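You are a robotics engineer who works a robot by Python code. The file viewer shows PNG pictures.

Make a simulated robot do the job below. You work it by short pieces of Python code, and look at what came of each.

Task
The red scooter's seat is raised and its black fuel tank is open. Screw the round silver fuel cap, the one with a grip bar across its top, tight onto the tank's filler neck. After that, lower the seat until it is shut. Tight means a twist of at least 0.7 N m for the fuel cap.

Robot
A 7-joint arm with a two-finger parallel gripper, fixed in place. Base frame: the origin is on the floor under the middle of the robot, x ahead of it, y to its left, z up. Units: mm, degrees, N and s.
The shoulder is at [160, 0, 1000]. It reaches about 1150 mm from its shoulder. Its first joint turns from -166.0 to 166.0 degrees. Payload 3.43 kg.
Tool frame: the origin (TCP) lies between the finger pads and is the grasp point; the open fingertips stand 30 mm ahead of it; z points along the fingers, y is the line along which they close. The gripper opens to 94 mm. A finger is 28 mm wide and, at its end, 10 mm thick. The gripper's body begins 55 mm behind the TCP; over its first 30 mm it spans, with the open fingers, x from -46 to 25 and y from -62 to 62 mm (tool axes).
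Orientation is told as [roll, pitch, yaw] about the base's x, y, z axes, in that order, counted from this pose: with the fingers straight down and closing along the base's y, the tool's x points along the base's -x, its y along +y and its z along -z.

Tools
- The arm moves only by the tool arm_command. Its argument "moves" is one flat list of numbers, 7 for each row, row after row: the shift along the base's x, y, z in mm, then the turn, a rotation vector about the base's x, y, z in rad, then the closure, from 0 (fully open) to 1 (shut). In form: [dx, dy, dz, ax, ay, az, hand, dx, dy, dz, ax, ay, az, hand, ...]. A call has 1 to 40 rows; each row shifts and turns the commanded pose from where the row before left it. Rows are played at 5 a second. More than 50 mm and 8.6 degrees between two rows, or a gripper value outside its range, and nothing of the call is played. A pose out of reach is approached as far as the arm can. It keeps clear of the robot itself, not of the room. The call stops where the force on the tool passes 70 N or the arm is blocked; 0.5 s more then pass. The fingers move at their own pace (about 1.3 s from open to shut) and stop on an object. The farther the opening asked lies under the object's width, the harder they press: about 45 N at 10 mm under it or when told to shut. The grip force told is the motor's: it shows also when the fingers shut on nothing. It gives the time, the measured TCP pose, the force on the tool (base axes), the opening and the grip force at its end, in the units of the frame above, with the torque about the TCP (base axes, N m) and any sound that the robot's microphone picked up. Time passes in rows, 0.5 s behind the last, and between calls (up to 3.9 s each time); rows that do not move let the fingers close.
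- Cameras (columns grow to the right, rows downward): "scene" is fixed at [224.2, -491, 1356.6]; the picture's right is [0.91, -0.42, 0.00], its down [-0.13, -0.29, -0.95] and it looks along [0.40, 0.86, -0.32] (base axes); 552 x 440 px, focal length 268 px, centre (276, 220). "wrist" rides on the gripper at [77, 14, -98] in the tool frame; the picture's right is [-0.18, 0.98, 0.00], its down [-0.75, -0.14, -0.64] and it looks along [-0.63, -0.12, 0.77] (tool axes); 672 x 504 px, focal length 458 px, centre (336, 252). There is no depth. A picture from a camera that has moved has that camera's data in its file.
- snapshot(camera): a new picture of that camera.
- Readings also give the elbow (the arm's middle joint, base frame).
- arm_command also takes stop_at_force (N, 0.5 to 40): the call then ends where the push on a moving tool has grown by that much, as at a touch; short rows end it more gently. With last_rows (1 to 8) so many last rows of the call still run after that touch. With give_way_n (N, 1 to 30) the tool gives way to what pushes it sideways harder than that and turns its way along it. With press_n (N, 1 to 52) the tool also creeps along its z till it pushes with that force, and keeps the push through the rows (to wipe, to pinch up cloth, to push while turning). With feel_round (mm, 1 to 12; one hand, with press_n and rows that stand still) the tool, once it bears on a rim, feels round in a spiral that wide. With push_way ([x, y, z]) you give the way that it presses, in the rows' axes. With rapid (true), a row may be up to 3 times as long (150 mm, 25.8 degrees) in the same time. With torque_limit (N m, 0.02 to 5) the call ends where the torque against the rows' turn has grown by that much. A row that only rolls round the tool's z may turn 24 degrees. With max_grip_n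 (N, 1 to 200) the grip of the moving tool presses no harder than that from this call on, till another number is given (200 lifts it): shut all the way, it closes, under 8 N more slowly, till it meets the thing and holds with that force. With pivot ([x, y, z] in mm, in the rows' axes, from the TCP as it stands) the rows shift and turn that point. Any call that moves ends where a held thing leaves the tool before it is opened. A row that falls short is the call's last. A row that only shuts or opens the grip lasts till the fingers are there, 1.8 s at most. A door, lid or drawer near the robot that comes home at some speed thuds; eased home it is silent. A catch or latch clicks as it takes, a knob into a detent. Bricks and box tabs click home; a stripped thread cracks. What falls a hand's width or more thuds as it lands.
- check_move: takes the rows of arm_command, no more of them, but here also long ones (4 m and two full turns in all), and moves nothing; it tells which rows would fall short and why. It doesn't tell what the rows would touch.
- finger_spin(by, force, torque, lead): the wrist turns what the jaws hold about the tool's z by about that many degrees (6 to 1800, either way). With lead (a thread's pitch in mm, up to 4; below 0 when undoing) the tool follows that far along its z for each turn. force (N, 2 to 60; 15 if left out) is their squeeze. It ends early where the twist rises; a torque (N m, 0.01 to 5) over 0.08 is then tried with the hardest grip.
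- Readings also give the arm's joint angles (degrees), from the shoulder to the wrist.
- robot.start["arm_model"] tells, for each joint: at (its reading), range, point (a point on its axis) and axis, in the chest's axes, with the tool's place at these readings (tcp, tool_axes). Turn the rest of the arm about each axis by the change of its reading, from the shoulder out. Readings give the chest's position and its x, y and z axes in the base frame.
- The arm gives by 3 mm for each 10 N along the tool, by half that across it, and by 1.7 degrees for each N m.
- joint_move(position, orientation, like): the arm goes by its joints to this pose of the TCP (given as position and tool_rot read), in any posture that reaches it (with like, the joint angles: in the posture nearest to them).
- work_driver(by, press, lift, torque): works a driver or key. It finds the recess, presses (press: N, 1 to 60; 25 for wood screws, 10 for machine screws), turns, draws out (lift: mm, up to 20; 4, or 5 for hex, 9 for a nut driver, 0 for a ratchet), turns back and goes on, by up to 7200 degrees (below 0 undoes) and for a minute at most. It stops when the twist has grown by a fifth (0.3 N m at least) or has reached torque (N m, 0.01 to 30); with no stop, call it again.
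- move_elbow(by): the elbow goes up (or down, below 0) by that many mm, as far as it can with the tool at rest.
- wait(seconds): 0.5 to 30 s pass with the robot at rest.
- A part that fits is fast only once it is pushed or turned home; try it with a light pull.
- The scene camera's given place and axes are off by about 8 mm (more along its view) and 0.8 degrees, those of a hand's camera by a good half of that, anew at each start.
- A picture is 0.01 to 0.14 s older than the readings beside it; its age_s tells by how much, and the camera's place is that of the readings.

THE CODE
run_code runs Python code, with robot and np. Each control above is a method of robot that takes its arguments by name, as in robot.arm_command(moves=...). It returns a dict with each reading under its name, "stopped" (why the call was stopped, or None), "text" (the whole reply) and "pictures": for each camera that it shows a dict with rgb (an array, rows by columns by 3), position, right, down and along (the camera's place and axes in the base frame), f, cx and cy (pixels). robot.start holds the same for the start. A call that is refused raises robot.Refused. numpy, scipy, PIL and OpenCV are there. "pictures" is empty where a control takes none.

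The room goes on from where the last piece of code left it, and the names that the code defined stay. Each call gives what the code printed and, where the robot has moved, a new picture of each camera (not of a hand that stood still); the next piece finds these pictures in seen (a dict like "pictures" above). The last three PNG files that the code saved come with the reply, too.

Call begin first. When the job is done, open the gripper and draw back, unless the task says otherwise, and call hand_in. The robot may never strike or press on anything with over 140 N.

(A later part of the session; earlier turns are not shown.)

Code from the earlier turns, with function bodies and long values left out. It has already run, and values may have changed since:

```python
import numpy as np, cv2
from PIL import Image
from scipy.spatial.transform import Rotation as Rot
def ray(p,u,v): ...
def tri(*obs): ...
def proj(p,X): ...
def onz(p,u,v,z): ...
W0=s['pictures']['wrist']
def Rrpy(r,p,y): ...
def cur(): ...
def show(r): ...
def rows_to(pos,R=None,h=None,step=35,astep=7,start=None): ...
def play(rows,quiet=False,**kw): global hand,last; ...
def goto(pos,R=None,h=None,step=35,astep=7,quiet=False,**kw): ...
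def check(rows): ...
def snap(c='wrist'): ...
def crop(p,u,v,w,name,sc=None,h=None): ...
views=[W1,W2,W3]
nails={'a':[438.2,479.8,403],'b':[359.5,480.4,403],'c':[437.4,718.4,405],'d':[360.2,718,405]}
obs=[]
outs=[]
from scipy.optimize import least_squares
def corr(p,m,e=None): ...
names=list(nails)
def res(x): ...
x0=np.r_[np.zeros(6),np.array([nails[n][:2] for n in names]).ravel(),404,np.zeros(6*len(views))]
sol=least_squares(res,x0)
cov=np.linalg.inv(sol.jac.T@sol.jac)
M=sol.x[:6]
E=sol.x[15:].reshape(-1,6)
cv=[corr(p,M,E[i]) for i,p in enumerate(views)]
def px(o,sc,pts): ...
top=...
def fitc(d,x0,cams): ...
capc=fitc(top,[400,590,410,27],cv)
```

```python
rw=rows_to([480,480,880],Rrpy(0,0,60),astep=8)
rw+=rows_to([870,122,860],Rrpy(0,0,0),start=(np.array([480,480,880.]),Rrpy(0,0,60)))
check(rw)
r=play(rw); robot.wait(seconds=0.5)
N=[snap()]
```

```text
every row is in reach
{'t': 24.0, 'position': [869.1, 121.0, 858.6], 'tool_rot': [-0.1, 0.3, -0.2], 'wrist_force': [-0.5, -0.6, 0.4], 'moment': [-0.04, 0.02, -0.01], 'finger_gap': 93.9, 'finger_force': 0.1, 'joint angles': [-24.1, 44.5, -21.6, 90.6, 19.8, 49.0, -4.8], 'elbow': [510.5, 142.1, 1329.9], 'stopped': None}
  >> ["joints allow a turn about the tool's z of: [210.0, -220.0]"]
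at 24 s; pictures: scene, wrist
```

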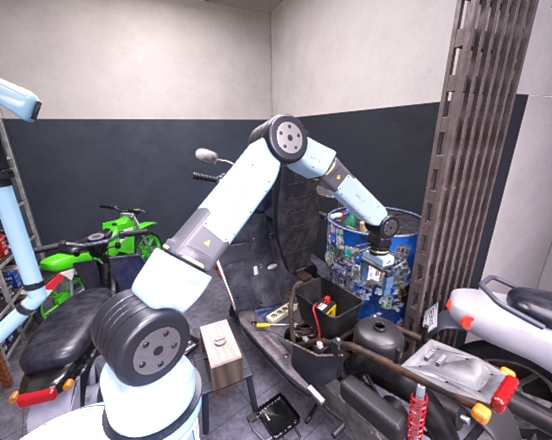

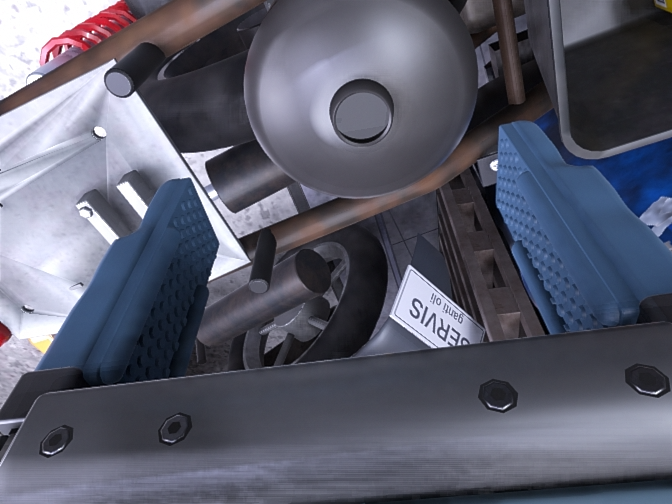

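```python
print(tri((corr(N[0],M),362,113),(corr(W0,M),308.5,160.5)))
for pos,yaw in [([880,122,760],0),([935,70,770],90),([935,180,770],-90),([985,130,780],-160)]:
    rw=rows_to(pos,Rrpy(0,0,yaw),astep=8)
    if yaw==-90:
        mid=(np.array([900,122,780.]),Rrpy(0,0,0))
        rw=rows_to(*mid,astep=8)+rows_to(pos,Rrpy(0,0,yaw),astep=8,start=mid)
    c=robot.check_move(moves=[float(x) for row in rw for x in row])
    print(c['text'])
    if 'every row' not in c['text']: break
    play(rw); robot.wait(seconds=0.5); N.append(snap())
    if yaw==-90: break
Image.fromarray(np.vstack([np.hstack([v['rgb'] for v in N[:2]]),np.hstack([v['rgb'] for v in N[2:4]])])).save('v2.png')
```

```text
(array([923.4, 126.3, 642.4]), [0.2, 0.2])
every row is in reach
{'t': 25.5, 'position': [879.5, 123.9, 759.9], 'tool_rot': [0.0, -0.2, 0.2], 'wrist_force': [-1.4, -0.7, -1.1], 'moment': [-0.02, 0.02, -0.01], 'finger_gap': 93.9, 'finger_force': 0.0, 'joint angles': [-22.5, 52.7, -19.4, 89.4, 23.3, 41.7, -7.5], 'elbow': [555.0, 149.8, 1268.6], 'stopped': None}
  >> ["joints allow a turn about the tool's z of: [210.0, -220.0]"]
every row is in reach
{'t': 28.8, 'position': [938.3, 70.1, 768.9], 'tool_rot': [0.1, 0.1, 90.1], 'wrist_force': [-0.6, 0.1, 0.5], 'moment': [0.01, 0.02, 0.01], 'finger_gap': 93.9, 'finger_force': 0.0, 'joint angles': [-3.7, 54.8, 2.3, 79.1, -2.7, 46.3, -83.1], 'elbow': [591.6, 31.9, 1253.0], 'stopped': None}
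  >> ["joints allow a turn about the tool's z of: [290.0, -120.0]"]
every row is in reach
{'t': 34.4, 'position': [932.4, 177.9, 773.1], 'tool_rot': [-0.4, -0.1, -90.5], 'wrist_force': [-1.0, -0.2, -0.6], 'moment': [-0.04, 0.01, 0.0], 'finger_gap': 93.9, 'finger_force': 0.1, 'joint angles': [-34.3, 62.3, -38.6, 76.3, 41.7, 56.1, 77.7], 'elbow': [550.2, 233.6, 1202.9], 'stopped': None}
  >> ["joints allow a turn about the tool's z of: [100.0, -310.0]"]
at 35 s; pictures: scene, wrist, v2.png
```

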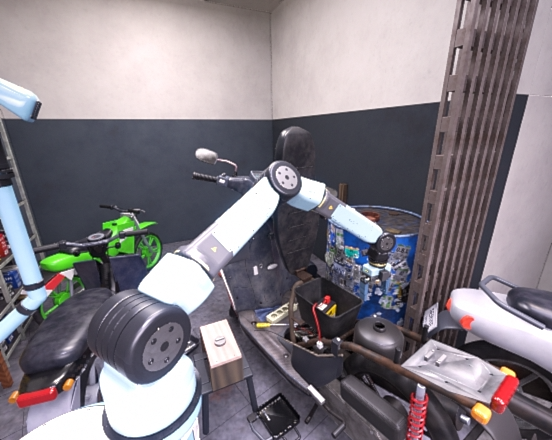

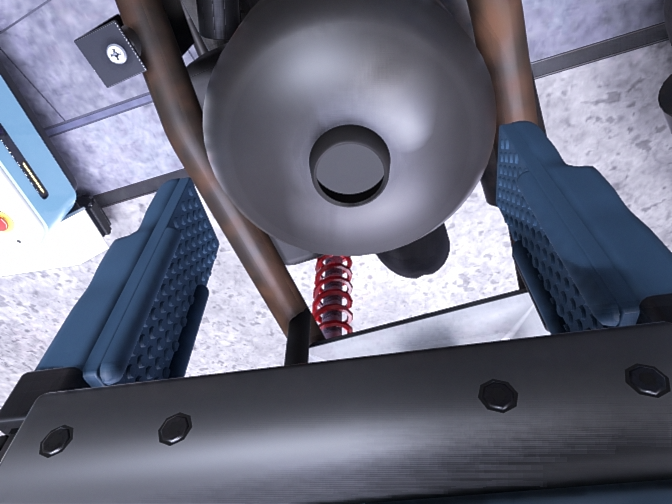

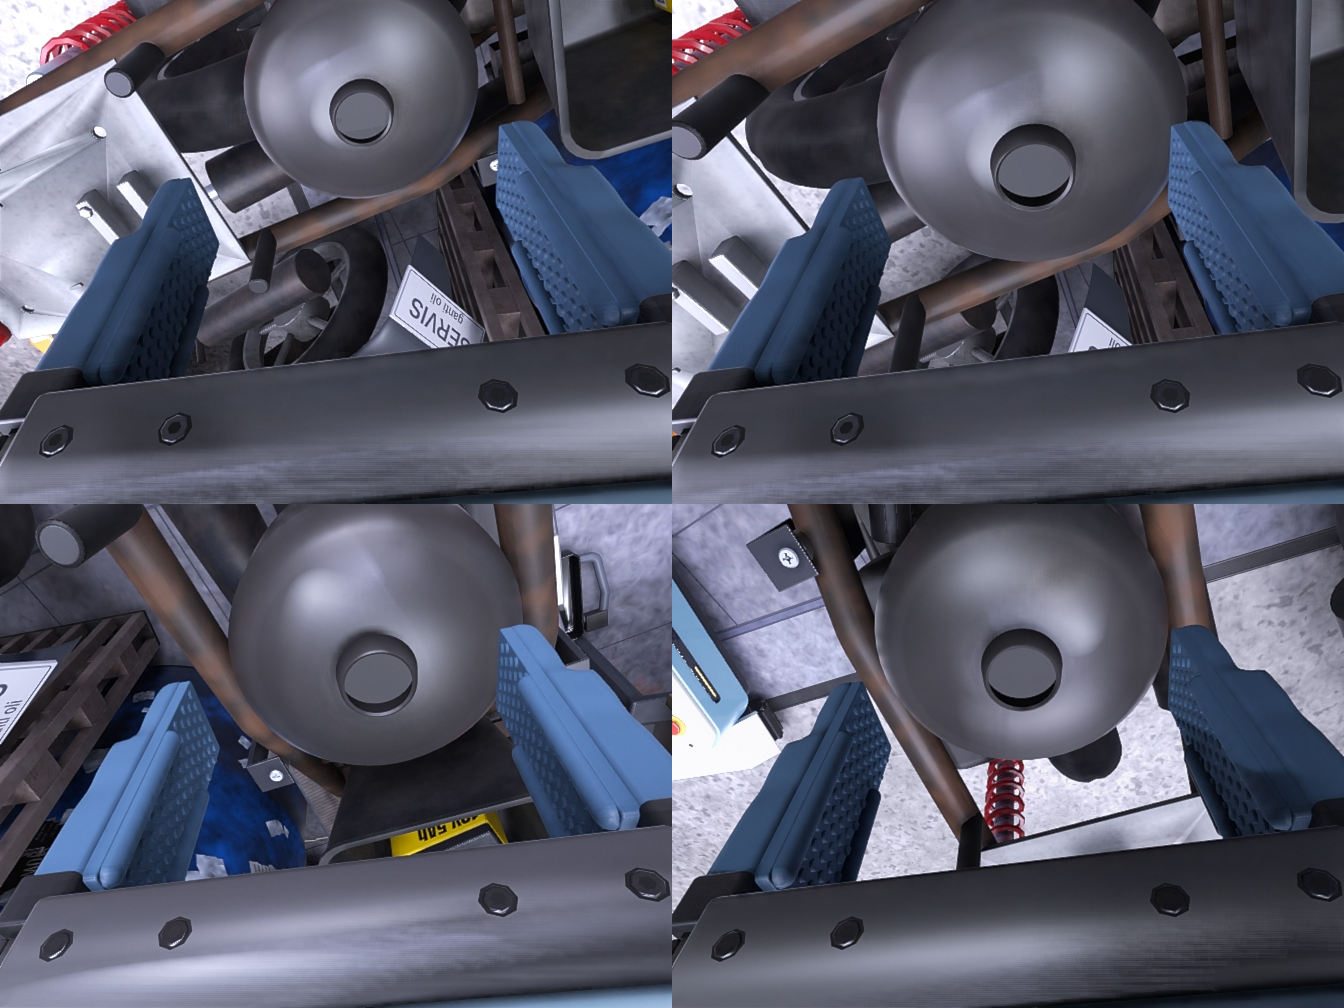

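```python
def crop2(p,u,v,w,name,sc,gain=1.0):
    a=p['rgb'][v-w//2:v+w//2,u-w//2:u+w//2].astype(float)*gain
    Image.fromarray(np.clip(a,0,255).astype(np.uint8)).resize((w*sc,w*sc),Image.BICUBIC).save(name);print(name,u-w//2,v-w//2,sc)
crop2(N[1],361,168,110,'c1.png',9,1.6)
crop2(N[2],377,170,110,'c2.png',9,1.6)
crop2(N[3],350,166,110,'c3.png',9,1.6)
```

```text
c1.png 306 113 9
c2.png 322 115 9
c3.png 295 111 9
at 35 s; pictures: c1.png, c2.png, c3.png
```

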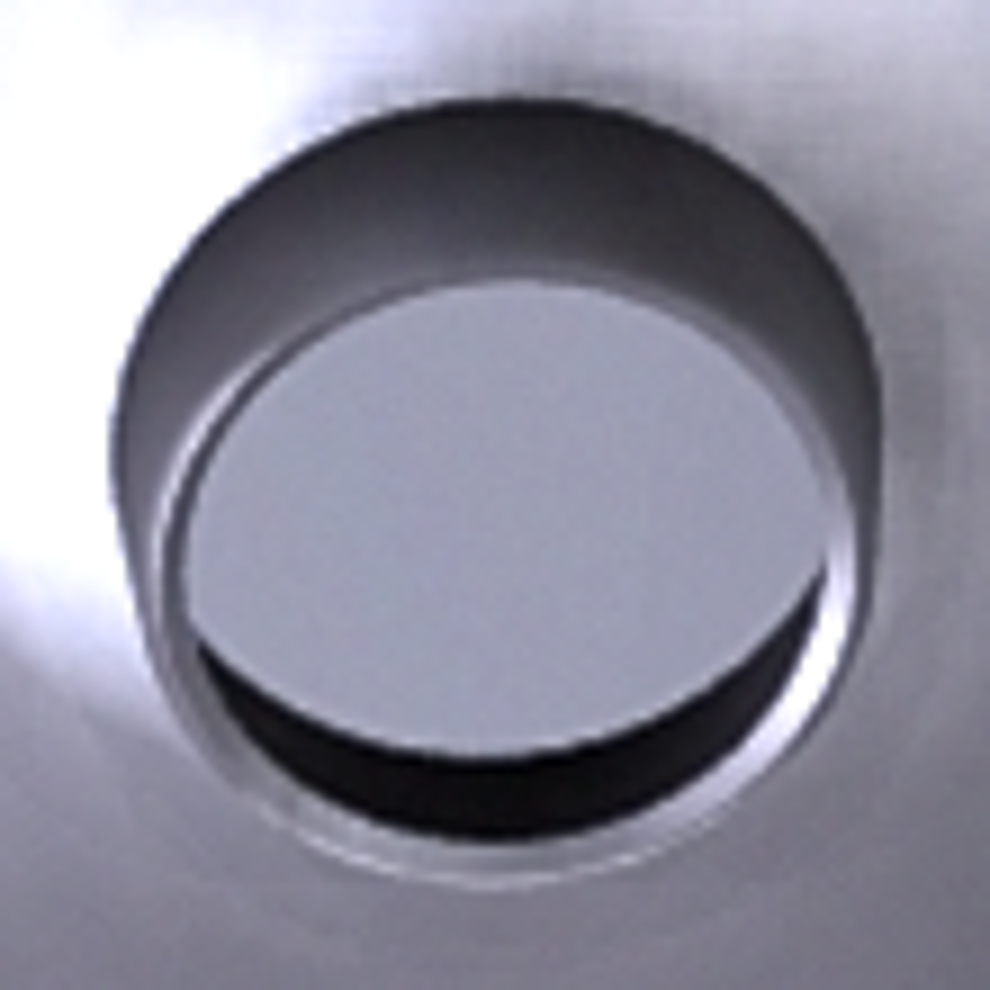

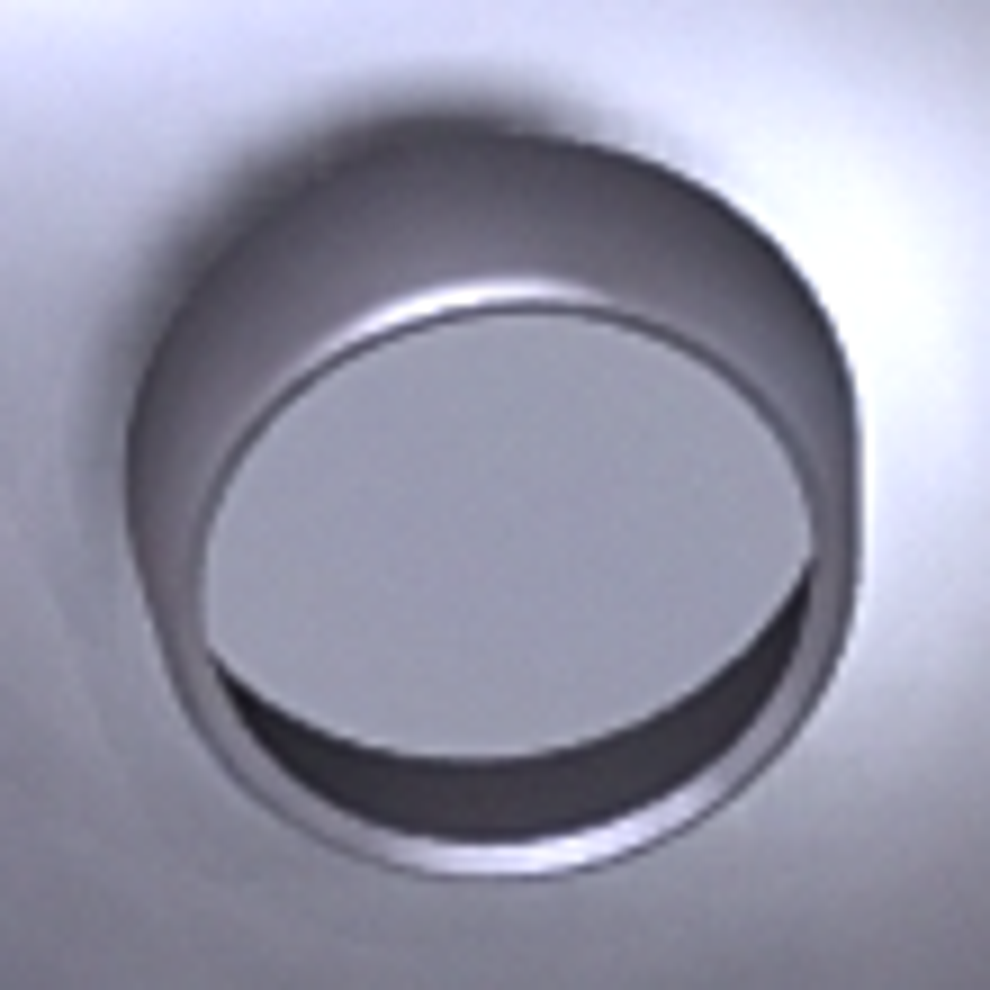

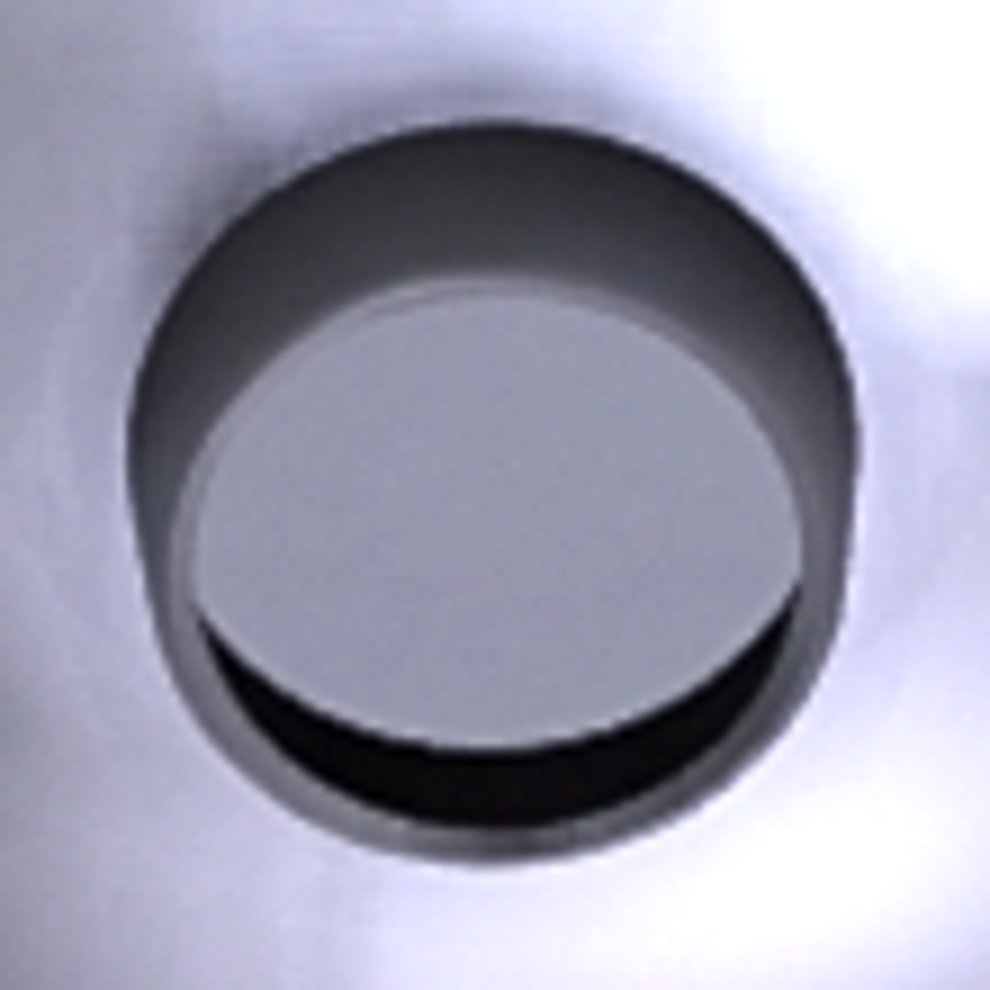

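```python
cn=[corr(p,M) for p in N]
rim={1:px((306,113),9,[(520,282),(183,570),(828,540),(495,843),(200,645),(290,365),(740,365),(290,765),(720,760)]),
2:px((322,115),9,[(535,312),(204,585),(815,545),(490,843),(212,655),(300,395),(740,385),(300,780),(720,750)]),
3:px((295,111),9,[(495,295),(195,560),(803,555),(495,828),(200,615),(280,385),(715,375),(285,745),(715,745)])}
foot={1:px((306,113),9,[(520,97),(112,450),(881,410),(230,200),(780,220)]),2:px((322,115),9,[(520,131),(126,480),(860,450),(760,225)]),3:px((295,111),9,[(495,120),(128,450),(858,445),(240,220),(760,225)])}
nk=fitc(rim,[925,125,640,18],cn)
ft=fitc(foot,[925,125,620,22],cn)
def fit3(d,x0,cams):
    def f(x):
        n=np.array([x[4],x[5],1.]);n/=np.linalg.norm(n);r=[]
        for i,P in d.items():
            for u,v in P:
                o,dd=ray(cams[i],u,v);X=o+dd*((x[:3]-o)@n)/(dd@n);r.append(np.linalg.norm(X-x[:3])-x[3])
        return r
    so=least_squares(f,x0);print(so.x.round(3),np.round(so.fun,2));return so.x
fit3(rim,[*nk,0,0],cn)
# the tank's outline
tank={1:[(206,125),(363,262),(514,100)],2:[(229,125),(376,262),(520,95)],3:[(203,130),(350,255),(497,125)]}
fitc(tank,[925,125,580,90],cn)
```

```text
[926.97 125.62 641.94  19.18] [-0.08  1.   -0.8   0.06  0.62  0.41 -0.74  0.01 -0.83 -0.66  0.33 -0.23
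  0.68  0.51 -0.22 -0.32  0.62 -0.18  0.4   0.5  -0.33 -0.39  0.42  0.36
 -0.18 -0.41 -0.57]
[926.98 125.36 627.75  23.94] [-0.02  0.62 -0.49  0.48 -1.27 -0.53  0.42 -0.14 -0.75  0.73  0.74 -0.42
  0.72 -0.08]
[ 9.26971e+02  1.25612e+02  6.41933e+02  1.91760e+01 -2.00000e-03
 -6.00000e-03] [-0.1   0.99 -0.79  0.05  0.64  0.37 -0.72  0.04 -0.87 -0.72  0.33 -0.23
  0.61  0.51 -0.25 -0.35  0.59 -0.2   0.47  0.5  -0.32 -0.32  0.43  0.39
 -0.14 -0.37 -0.55]
[927.27 126.06 607.02  90.31] [ 1.28  0.38 -1.57  0.05  1.   -0.59  1.04 -1.4  -0.18]
at 35 s; pictures: none, as the robot has not moved
```

```python
a=(np.array([850,160,850.]),Rrpy(0,0,-30)); b=(np.array([460,480,800.]),Rrpy(0,0,0)); c=(np.array([399.6,579.7,560.]),Rrpy(0,0,0))
rw=rows_to(*a)+rows_to(*b,start=a)+rows_to(*c,start=b)
check(rw)
r=play(rw)
r=goto([399.6,579.7,470],Rrpy(0,0,0),step=20)
```

```text
every row is in reach
{'t': 41.8, 'position': [399.9, 579.3, 558.4], 'tool_rot': [-0.2, -0.1, 0.0], 'wrist_force': [-1.2, 0.0, -0.1], 'moment': [-0.01, 0.02, 0.0], 'finger_gap': 93.9, 'finger_force': 0.1, 'joint angles': [-75.8, 64.8, -10.5, 100.1, 31.4, 18.1, 41.2], 'elbow': [282.8, 453.7, 1174.1], 'stopped': None}
  >> ["joints allow a turn about the tool's z of: [160.0, -290.0]"]
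{'t': 43.1, 'position': [399.6, 581.2, 470.8], 'tool_rot': [0.5, 0.2, 0.0], 'wrist_force': [0.2, 0.6, -0.1], 'moment': [0.0, 0.0, -0.01], 'finger_gap': 93.9, 'finger_force': 0.1, 'joint angles': [-73.1, 73.9, -7.3, 94.0, 31.9, 13.9, 40.0], 'elbow': [308.5, 468.1, 1098.0], 'stopped': None}
  >> ["joints allow a turn about the tool's z of: [160.0, -300.0]"]
at 43 s; pictures: scene, wrist
```

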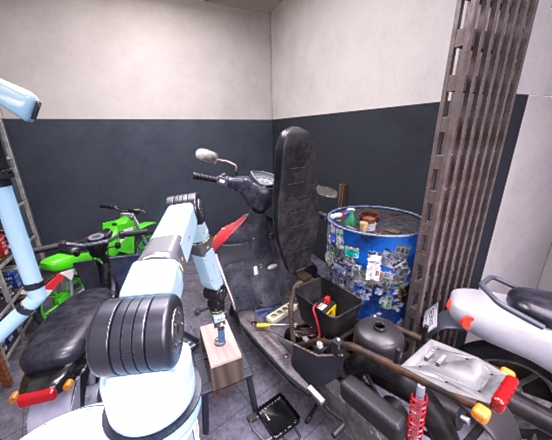

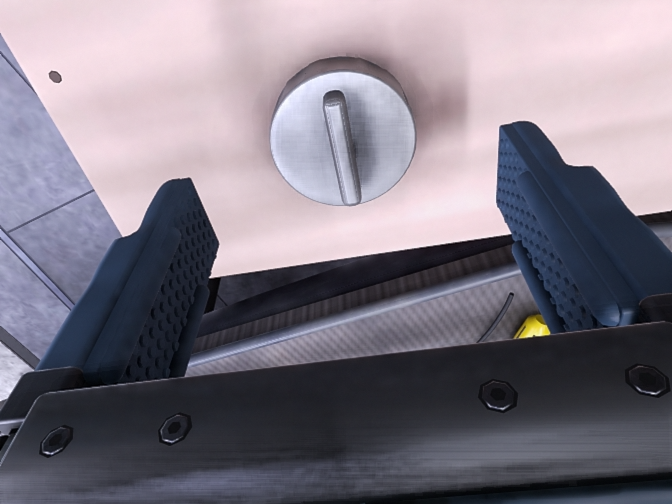

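```python
Wc=snap();cc=corr(Wc,M)
im=Wc['rgb'].copy()
for t in np.linspace(0,2*np.pi,24,endpoint=False):
    u,v=proj(cc,[capc[0]+capc[3]*np.cos(t),capc[1]+capc[3]*np.sin(t),capc[2]]);im[int(v),int(u)]=(255,0,0)
crop({'rgb':im},343,130,200,'c1.png',5)
r=play([[0,0,-15,0,0,0,0]]*2,stop_at_force=4)
r=play([[0,0,-1.5,0,0,0,0]]*18,stop_at_force=3)
```

```text
c1.png origin 243 30 scale 5
{'t': 44.8, 'position': [400.0, 581.0, 442.5], 'tool_rot': [0.5, 0.2, 0.0], 'wrist_force': [0.1, 0.7, 0.7], 'moment': [-0.01, -0.05, 0.0], 'finger_gap': 93.9, 'finger_force': 0.1, 'joint angles': [-72.7, 77.1, -6.8, 91.5, 32.0, 13.1, 39.9], 'elbow': [313.1, 473.5, 1069.9], 'stopped': None}
  >> ["joints allow a turn about the tool's z of: [160.0, -300.0]"]
{'t': 48.2, 'position': [400.2, 578.8, 421.9], 'tool_rot': [0.3, 0.3, -0.2], 'wrist_force': [0.4, 0.7, 1.9], 'moment': [-0.12, -0.01, 0.01], 'finger_gap': 93.9, 'finger_force': 0.0, 'joint angles': [-72.6, 79.2, -6.7, 89.6, 32.0, 12.9, 40.1], 'elbow': [313.7, 474.0, 1051.2], 'stopped': "stopped in row 15: the force on the tool changed by as much as was asked; the commanded pose now lies on the row's line, as far along as the tool got"}
  >> ["joints allow a turn about the tool's z of: [160.0, -290.0]", "stopped in row 15: the force on the tool changed by as much as was asked; the commanded pose now lies on the row's line, as far along as the tool got"]
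at 48 s; pictures: scene, wrist, c1.png
```

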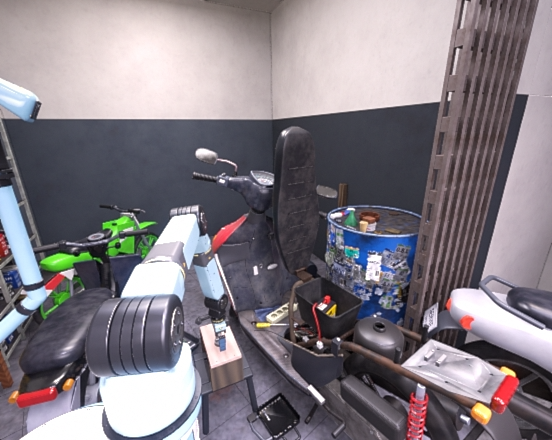

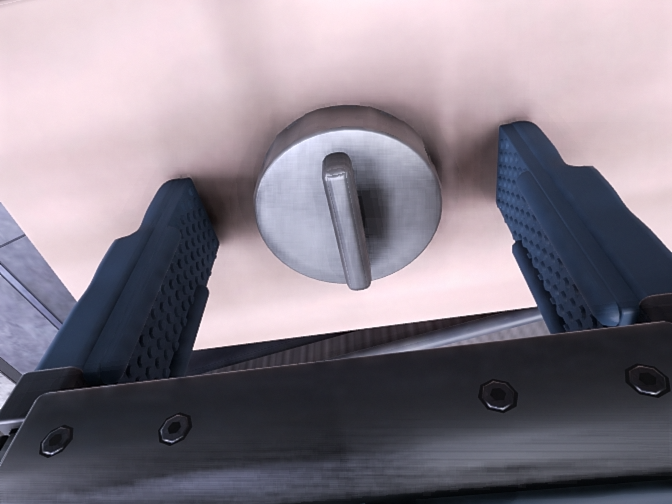

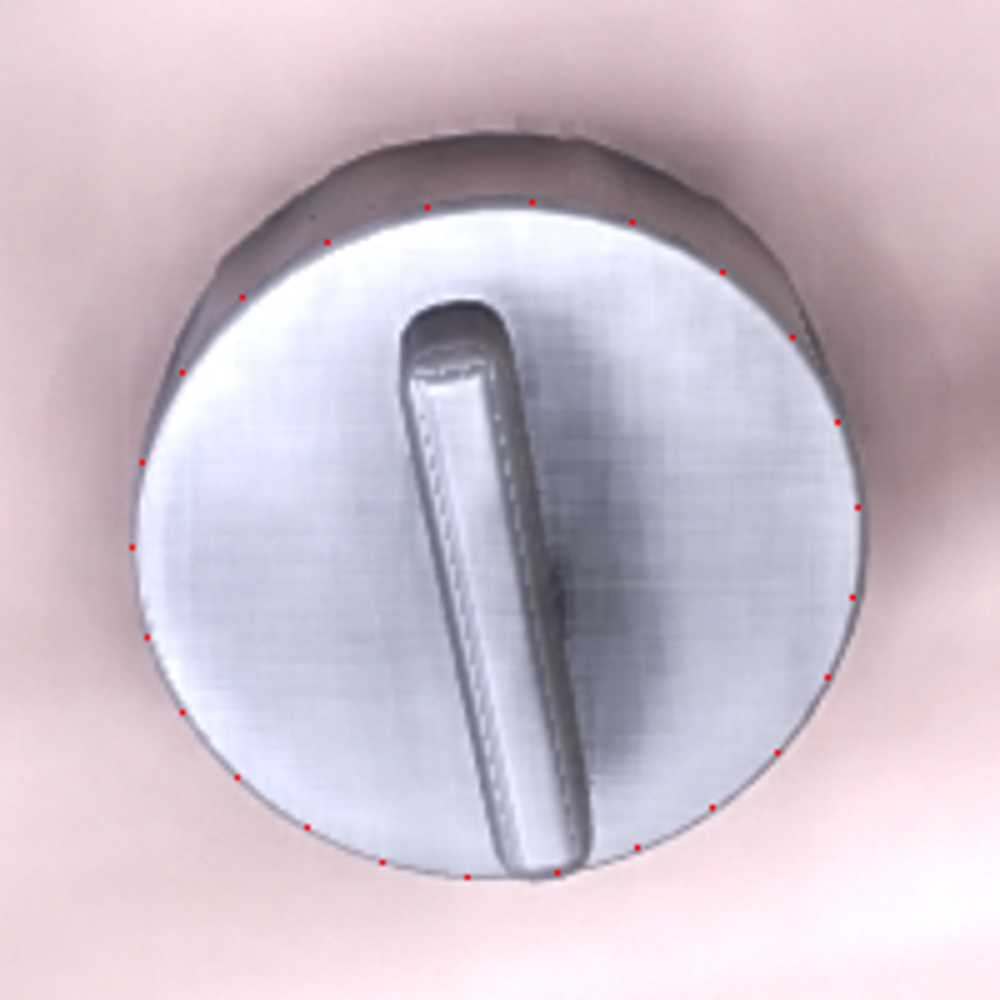

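```python
r=play([[-0.3,0.3,2.8,0,0,0,0],[0,0,0,0,0,0,0.25],[0,0,0,0,0,0,0.25]])
r=play([[0,0,0,0,0,0,1]]+[[0,0,0,0,0,0,1]]*3,max_grip_n=20)
r=play([[0,0,0,0,0,0,1]]*3,max_grip_n=200)
Wg=snap()
r=play([[0,0,5,0,0,0,1]]*2+[[0,0,15,0,0,0,1]]*3)
```

```text
{'t': 49.2, 'position': [399.8, 580.0, 424.6], 'tool_rot': [0.3, 0.2, 0.4], 'wrist_force': [0.2, 0.3, 0.2], 'moment': [-0.02, -0.02, 0.0], 'finger_gap': 71.3, 'finger_force': 0.0, 'joint angles': [-72.5, 79.0, -6.6, 89.8, 31.8, 12.9, 39.7], 'elbow': [315.5, 471.9, 1054.1], 'stopped': None}
  >> ['mean force: [0.08, -0.17, 0.23]', "joints allow a turn about the tool's z of: [160.0, -290.0]"]
{'t': 51.2, 'position': [400.0, 580.3, 424.8], 'tool_rot': [0.2, 0.3, 0.4], 'wrist_force': [-0.5, 0.7, -0.4], 'moment': [-0.01, 0.0, -0.04], 'finger_gap': 54.9, 'finger_force': 16.7, 'joint angles': [-72.5, 79.0, -6.6, 89.7, 31.8, 13.2, 39.7], 'elbow': [315.5, 471.9, 1054.1], 'stopped': None}
  >> ['mean force: [0.14, -0.01, 0.08]', "joints allow a turn about the tool's z of: [160.0, -290.0]"]
{'t': 51.9, 'position': [401.2, 579.2, 424.6], 'tool_rot': [0.2, -0.1, 0.4], 'wrist_force': [1.0, -0.4, 2.6], 'moment': [0.03, 0.06, 0.01], 'finger_gap': 54.8, 'finger_force': 42.9, 'joint angles': [-72.9, 79.0, -7.0, 89.7, 31.8, 13.2, 40.1], 'elbow': [309.5, 474.3, 1054.6], 'stopped': None}
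  >> ['mean force: [0.1, -0.2, 0.97]', "joints allow a turn about the tool's z of: [160.0, -290.0]"]
{'t': 53.4, 'position': [398.3, 579.4, 481.3], 'tool_rot': [0.1, -0.2, 0.4], 'wrist_force': [0.3, 0.2, -0.8], 'moment': [-0.01, 0.01, -0.02], 'finger_gap': 54.8, 'finger_force': 42.9, 'joint angles': [-73.9, 72.9, -8.0, 94.8, 31.5, 14.5, 40.5], 'elbow': [300.5, 467.3, 1105.8], 'stopped': None}
  >> ["joints allow a turn about the tool's z of: [160.0, -300.0]"]
at 53 s; pictures: scene, wrist
```

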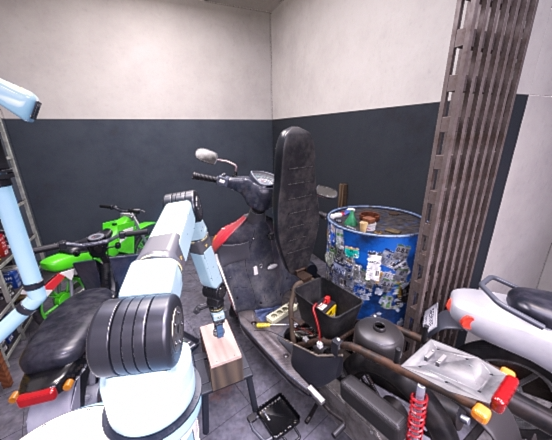

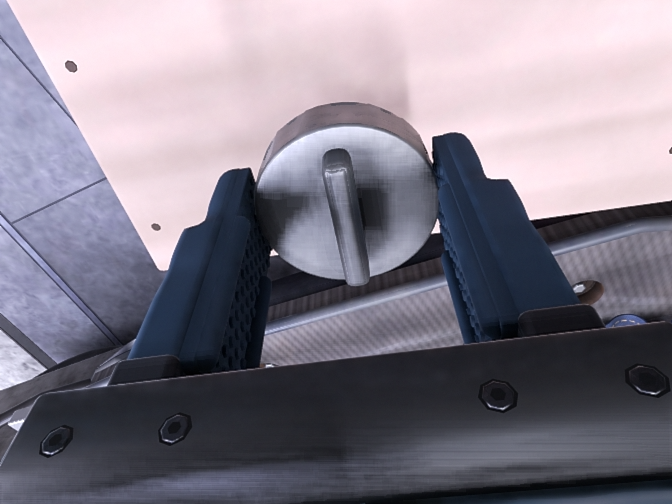

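```python
a=(np.array([430,520,800.]),Rrpy(0,0,45)); b=(np.array([800,160,830.]),Rrpy(0,0,120)); c=(np.array([927,125.6,760.]),Rrpy(0,0,160))
rw=rows_to(*a)+rows_to(*b,start=a)+rows_to(*c,start=b)
check(rw)
r=play(rw)
r=goto([927,125.6,705],Rrpy(0,0,160),step=15)
```

```text
every row is in reach
{'t': 60.1, 'position': [932.2, 126.6, 758.4], 'tool_rot': [0.5, 0.2, 159.6], 'wrist_force': [0.0, -0.3, -0.5], 'moment': [-0.03, -0.03, -0.02], 'finger_gap': 54.8, 'finger_force': 43.6, 'joint angles': [5.2, 58.5, 24.9, 78.6, -28.8, 49.2, -131.5], 'elbow': [605.2, -22.4, 1229.1], 'stopped': None}
  >> ["joints allow a turn about the tool's z of: [360.0, -60.0]"]
{'t': 61.4, 'position': [924.4, 127.0, 705.7], 'tool_rot': [-0.2, 0.3, 160.1], 'wrist_force': [-0.2, 0.1, -0.4], 'moment': [0.01, 0.03, -0.02], 'finger_gap': 54.8, 'finger_force': 43.3, 'joint angles': [4.7, 62.0, 23.7, 79.5, -30.3, 44.6, -130.6], 'elbow': [617.8, -19.7, 1200.2], 'stopped': None}
  >> ["joints allow a turn about the tool's z of: [360.0, -60.0]"]
at 61 s; pictures: scene, wrist
```

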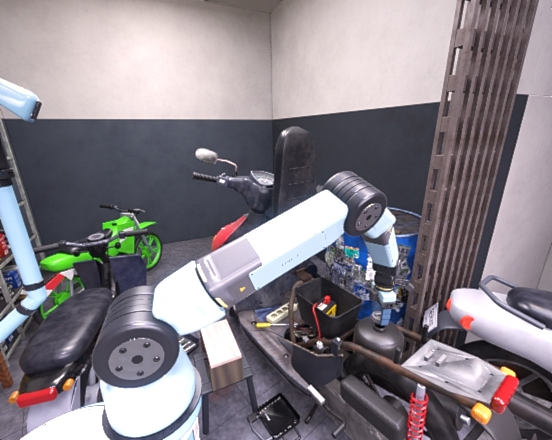

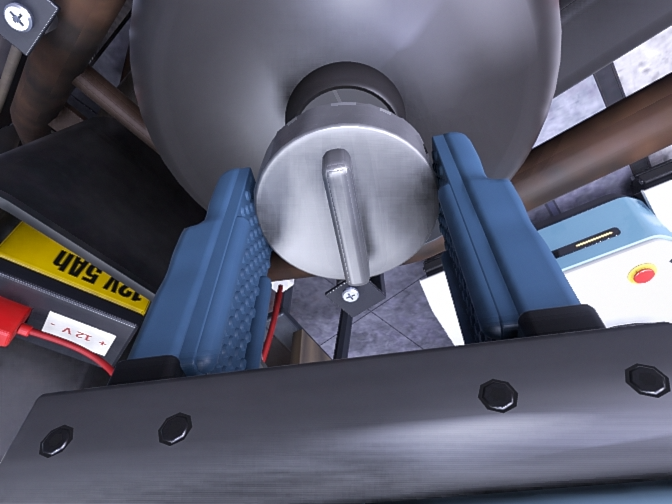

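```python
last=robot.wait(seconds=1);show(last)
Wh=snap();ch=corr(Wh,M)
def circ(im,c,C,r,col,n=36):
    for t in np.linspace(0,2*np.pi,n,endpoint=False):
        u,v=proj(c,[C[0]+r*np.cos(t),C[1]+r*np.sin(t),C[2]])
        if 0<=u<672 and 0<=v<504: im[int(v),int(u)]=col
im=Wh['rgb'].copy()
p,Rt=cur()
circ(im,ch,nk[:3],nk[3],(255,0,0));circ(im,ch,ft[:3],ft[3],(0,255,0));circ(im,ch,p+Rt@[0,0,16.6],27.8,(255,255,0))
crop({'rgb':im},346,170,240,'c1.png',4)
```

```text
{'t': 62.4, 'position': [924.3, 127.0, 705.7], 'tool_rot': [-0.2, 0.2, 160.1], 'wrist_force': [0.2, -0.4, -1.2], 'moment': [-0.01, 0.0, 0.01], 'finger_gap': 54.8, 'finger_force': 43.4, 'joint angles': [4.7, 62.0, 23.7, 79.5, -30.3, 44.6, -130.6], 'elbow': [617.8, -19.7, 1200.2], 'stopped': None}
  >> ['mean force: [-0.06, -0.05, -0.63]']
c1.png origin 226 50 scale 4
at 62 s; pictures: scene, wrist, c1.png
```

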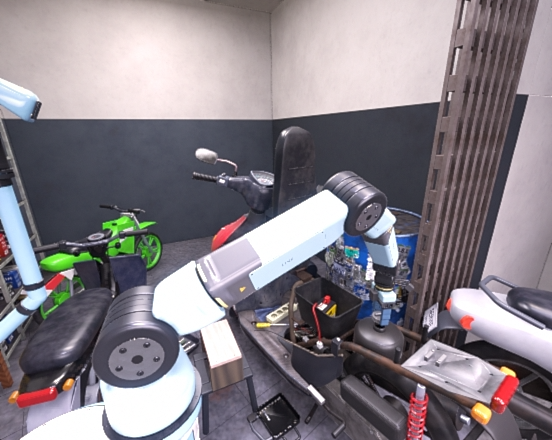

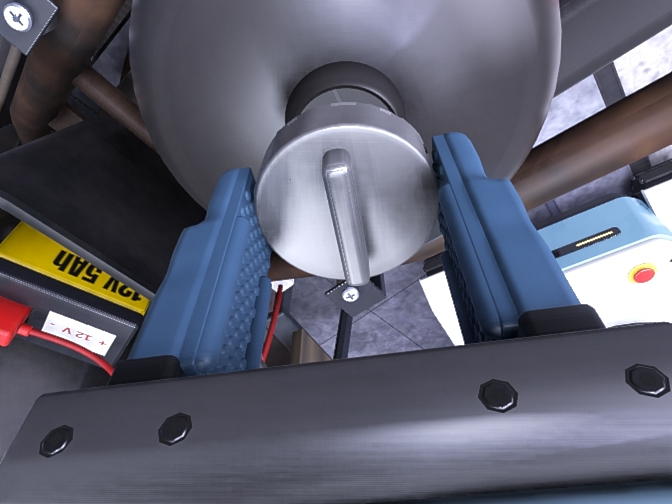

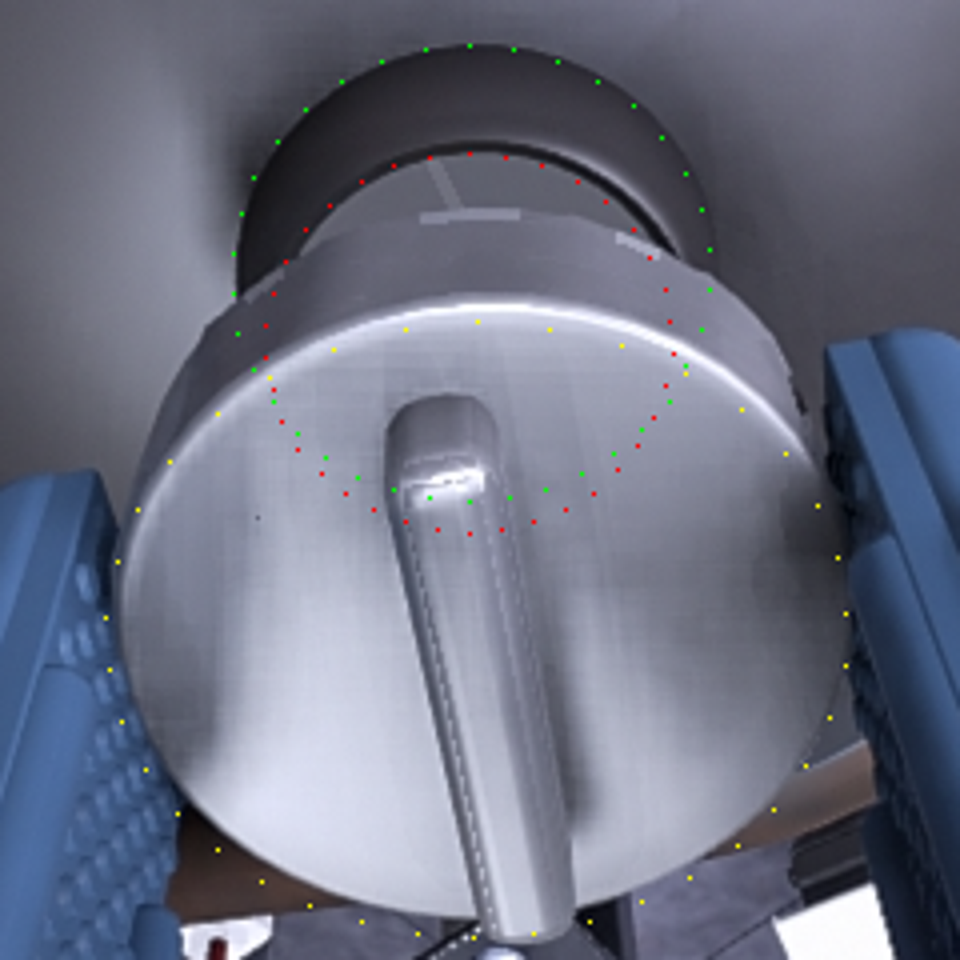

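```python
r=play([[0.6,-0.5,-10,0,0,0,1]]*2)
r=play([[0,0,-1,0,0,0,1]]*30,stop_at_force=4)
```

```text
{'t': 63.2, 'position': [924.7, 127.4, 685.3], 'tool_rot': [-0.2, 0.2, 160.1], 'wrist_force': [0.4, 0.2, -0.2], 'moment': [-0.03, 0.01, 0.0], 'finger_gap': 54.8, 'finger_force': 43.6, 'joint angles': [4.5, 63.6, 23.3, 78.9, -30.8, 43.5, -130.5], 'elbow': [622.6, -18.8, 1186.8], 'stopped': None}
  >> ["joints allow a turn about the tool's z of: [360.0, -60.0]"]
{'t': 66.2, 'position': [925.5, 124.7, 677.1], 'tool_rot': [-0.1, 0.3, 160.1], 'wrist_force': [0.2, 0.0, 0.5], 'moment': [-0.02, -0.07, -0.02], 'finger_gap': 54.8, 'finger_force': 42.9, 'joint angles': [4.0, 64.2, 22.4, 78.7, -30.3, 42.7, -130.8], 'elbow': [624.5, -17.7, 1182.2], 'stopped': "stopped in row 12: the force on the tool changed by as much as was asked; the commanded pose now lies on the row's line, as far along as the tool got"}
  >> ["joints allow a turn about the tool's z of: [360.0, -60.0]", "stopped in row 12: the force on the tool changed by as much as was asked; the commanded pose now lies on the row's line, as far along as the tool got"]
at 66 s; pictures: scene, wrist
```

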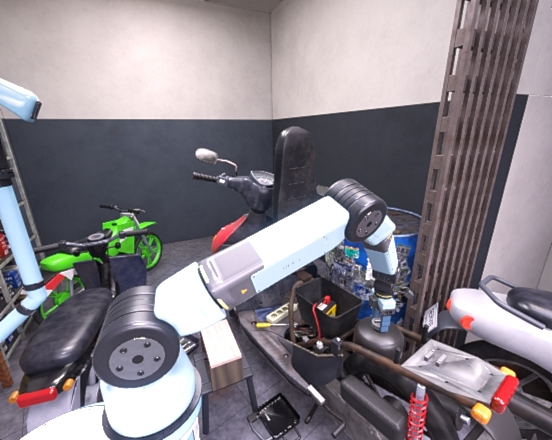

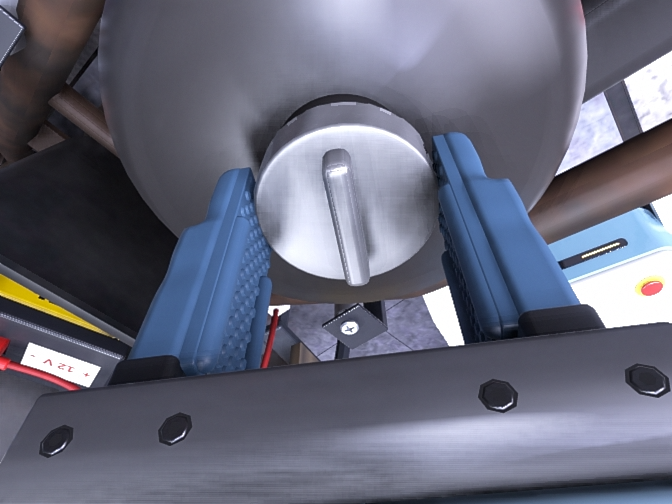

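```python
r=play([[0,0,-0.7,0,0,0,1]]*20,stop_at_force=7)
last=robot.wait(seconds=1);show(last)
Wh=snap();ch=corr(Wh,M);im=Wh['rgb'].copy();p,Rt=cur()
circ(im,ch,ft[:3],ft[3],(0,255,0))
crop({'rgb':im},346,170,240,'c1.png',4)
```

```text
{'t': 67.8, 'position': [925.9, 124.3, 674.3], 'tool_rot': [-0.1, 0.2, 160.1], 'wrist_force': [-0.2, 0.2, -0.3], 'moment': [0.02, 0.0, -0.01], 'finger_gap': 54.8, 'finger_force': 43.3, 'joint angles': [4.0, 64.4, 22.5, 78.5, -30.3, 42.9, -130.9], 'elbow': [625.8, -19.3, 1180.6], 'stopped': "stopped in row 6: the force on the tool changed by as much as was asked; the commanded pose now lies on the row's line, as far along as the tool got"}
  >> ["joints allow a turn about the tool's z of: [360.0, -60.0]", "stopped in row 6: the force on the tool changed by as much as was asked; the commanded pose now lies on the row's line, as far along as the tool got"]
{'t': 68.8, 'position': [926.0, 124.2, 674.6], 'tool_rot': [-0.2, 0.2, 160.1], 'wrist_force': [-0.5, 0.3, -0.5], 'moment': [-0.02, -0.02, 0.02], 'finger_gap': 54.8, 'finger_force': 43.0, 'joint angles': [4.1, 64.3, 22.5, 78.5, -30.3, 42.9, -130.9], 'elbow': [625.8, -19.3, 1180.6], 'stopped': None}
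  >> ['mean force: [-0.09, -0.42, -0.63]']
c1.png origin 226 50 scale 4
at 69 s; pictures: scene, wrist, c1.png
```

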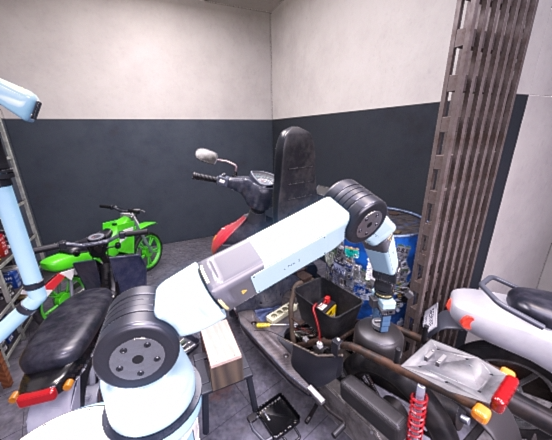

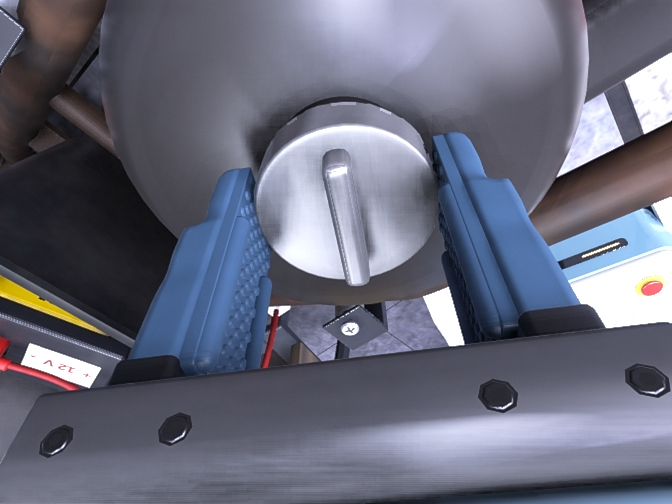

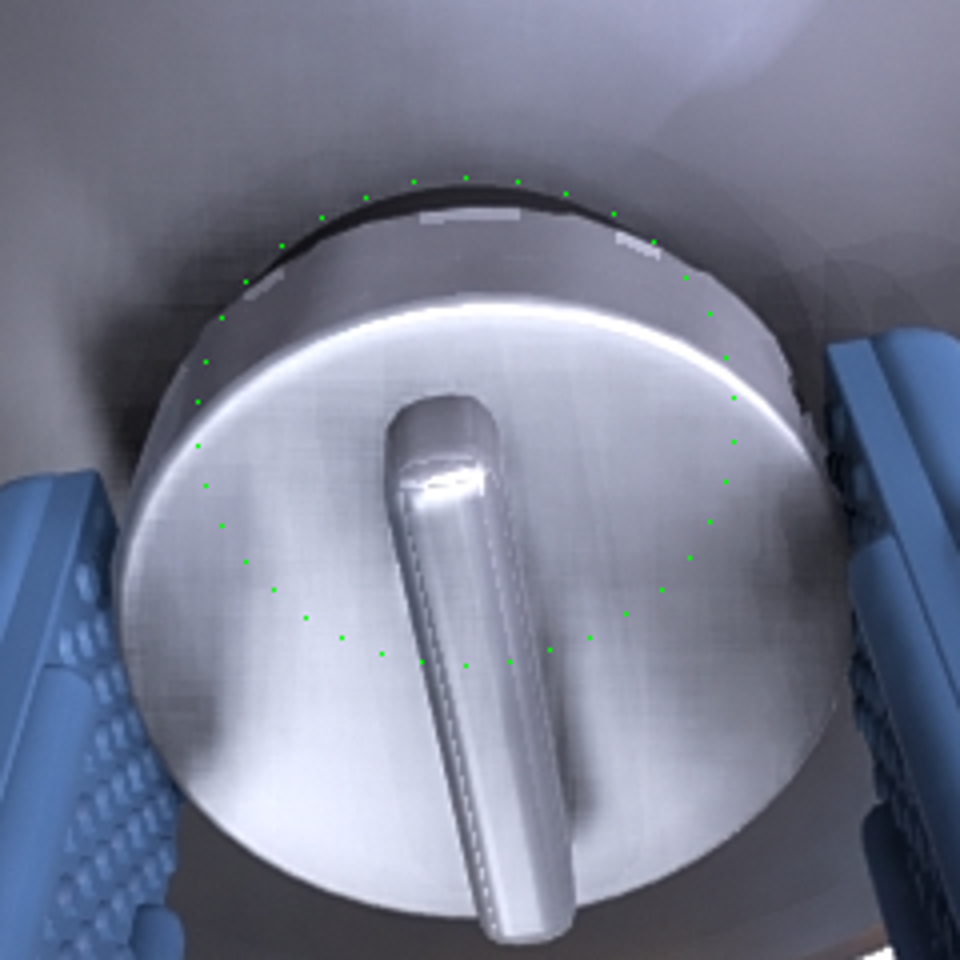

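```python
r=play([[0,0,0,0,0,0,1]]*10,press_n=10,feel_round=4)
```

```text
{'t': 75.1, 'position': [926.3, 125.3, 664.2], 'tool_rot': [-0.3, 0.4, 160.2], 'wrist_force': [-1.4, 0.9, 1.1], 'moment': [0.01, -0.02, 0.02], 'finger_gap': 54.8, 'finger_force': 43.0, 'joint angles': [3.8, 65.2, 22.2, 78.1, -30.8, 42.1, -130.5], 'elbow': [629.1, -16.9, 1170.4], 'stopped': 'stopped in row 10: it sank and bears again, or is held from two sides; the commanded pose is now the measured one'}
  >> ['mean force: [2.05, 0.87, 5.47]', "joints allow a turn about the tool's z of: [360.0, -60.0]", 'the tool went since the first touch: [-0.1, 0.0, 0.0]', 'stopped in row 10: it sank and bears again, or is held from two sides; the commanded pose is now the measured one']
at 75 s; pictures: scene, wrist
```

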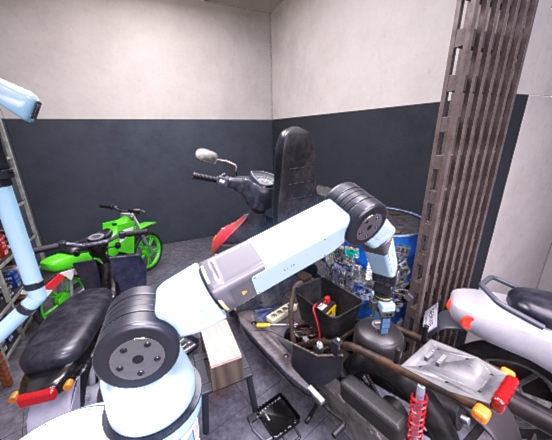

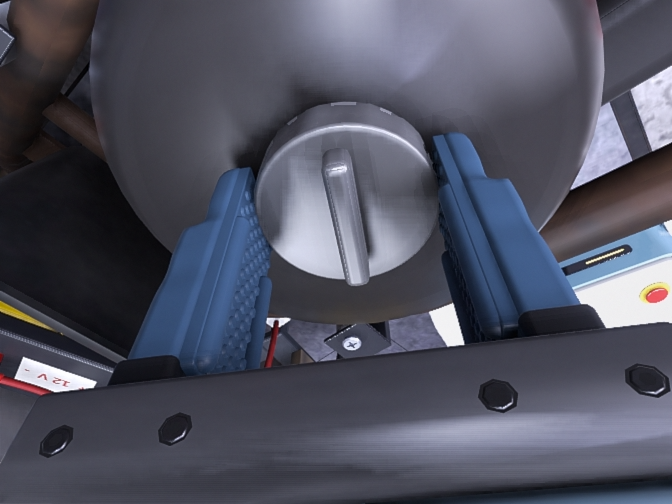

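```python
def turn(deg,per=5,tl=0.9,pn=6,off=1.2):
    p,Rt=cur()
    n=int(round(deg/per))
    kw=dict(torque_limit=tl,pivot=[float(x) for x in Rt@[off,0,0]])
    if pn: kw['press_n']=pn
    return play([[0,0,0,0,0,-np.radians(per),1]]*n,**kw)
r=turn(90,tl=0.5)
```

```text
{'t': 79.1, 'position': [927.7, 125.1, 663.6], 'tool_rot': [-0.2, 0.4, 70.1], 'wrist_force': [-3.1, -2.6, 5.2], 'moment': [-0.04, 0.01, 0.05], 'finger_gap': 54.8, 'finger_force': 42.7, 'joint angles': [-7.6, 63.3, 3.0, 77.6, -5.0, 39.3, -57.2], 'elbow': [618.1, 64.2, 1183.0], 'stopped': None}
  >> ["joints allow a turn about the tool's z of: [270.0, -150.0]"]
at 79 s; pictures: scene, wrist
```

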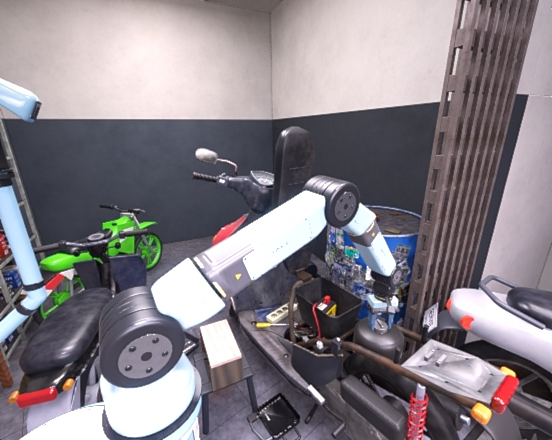

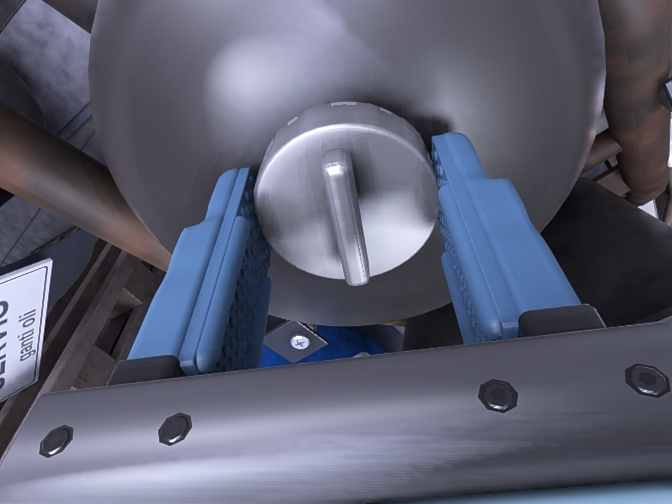

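```python
for k in range(3):
    r=turn(60,per=4,tl=0.5)
    if r['stopped'] or abs(r['moment'][2])>0.25: break
```

```text
{'t': 82.4, 'position': [926.2, 126.2, 662.6], 'tool_rot': [-0.3, 0.7, 10.5], 'wrist_force': [-6.4, -0.9, 5.4], 'moment': [-0.01, 0.01, 0.08], 'finger_gap': 54.8, 'finger_force': 42.5, 'joint angles': [-15.0, 63.9, -9.5, 77.0, 12.8, 40.8, -9.6], 'elbow': [613.2, 112.5, 1182.0], 'stopped': None}
  >> ["joints allow a turn about the tool's z of: [210.0, -200.0]"]
{'t': 83.9, 'position': [926.3, 126.1, 662.5], 'tool_rot': [-0.2, 1.0, -3.2], 'wrist_force': [-2.8, 0.3, 1.7], 'moment': [-0.02, -0.03, -0.66], 'finger_gap': 54.8, 'finger_force': 43.2, 'joint angles': [-16.5, 64.2, -12.2, 76.8, 16.7, 41.5, 1.5], 'elbow': [610.4, 123.6, 1177.4], 'stopped': 'stopped in row 5: the torque grew by the amount asked; the commanded pose is now the measured one'}
  >> ["joints allow a turn about the tool's z of: [200.0, -220.0]", 'stopped in row 5: the torque grew by the amount asked; the commanded pose is now the measured one']
at 84 s; pictures: scene, wrist
```

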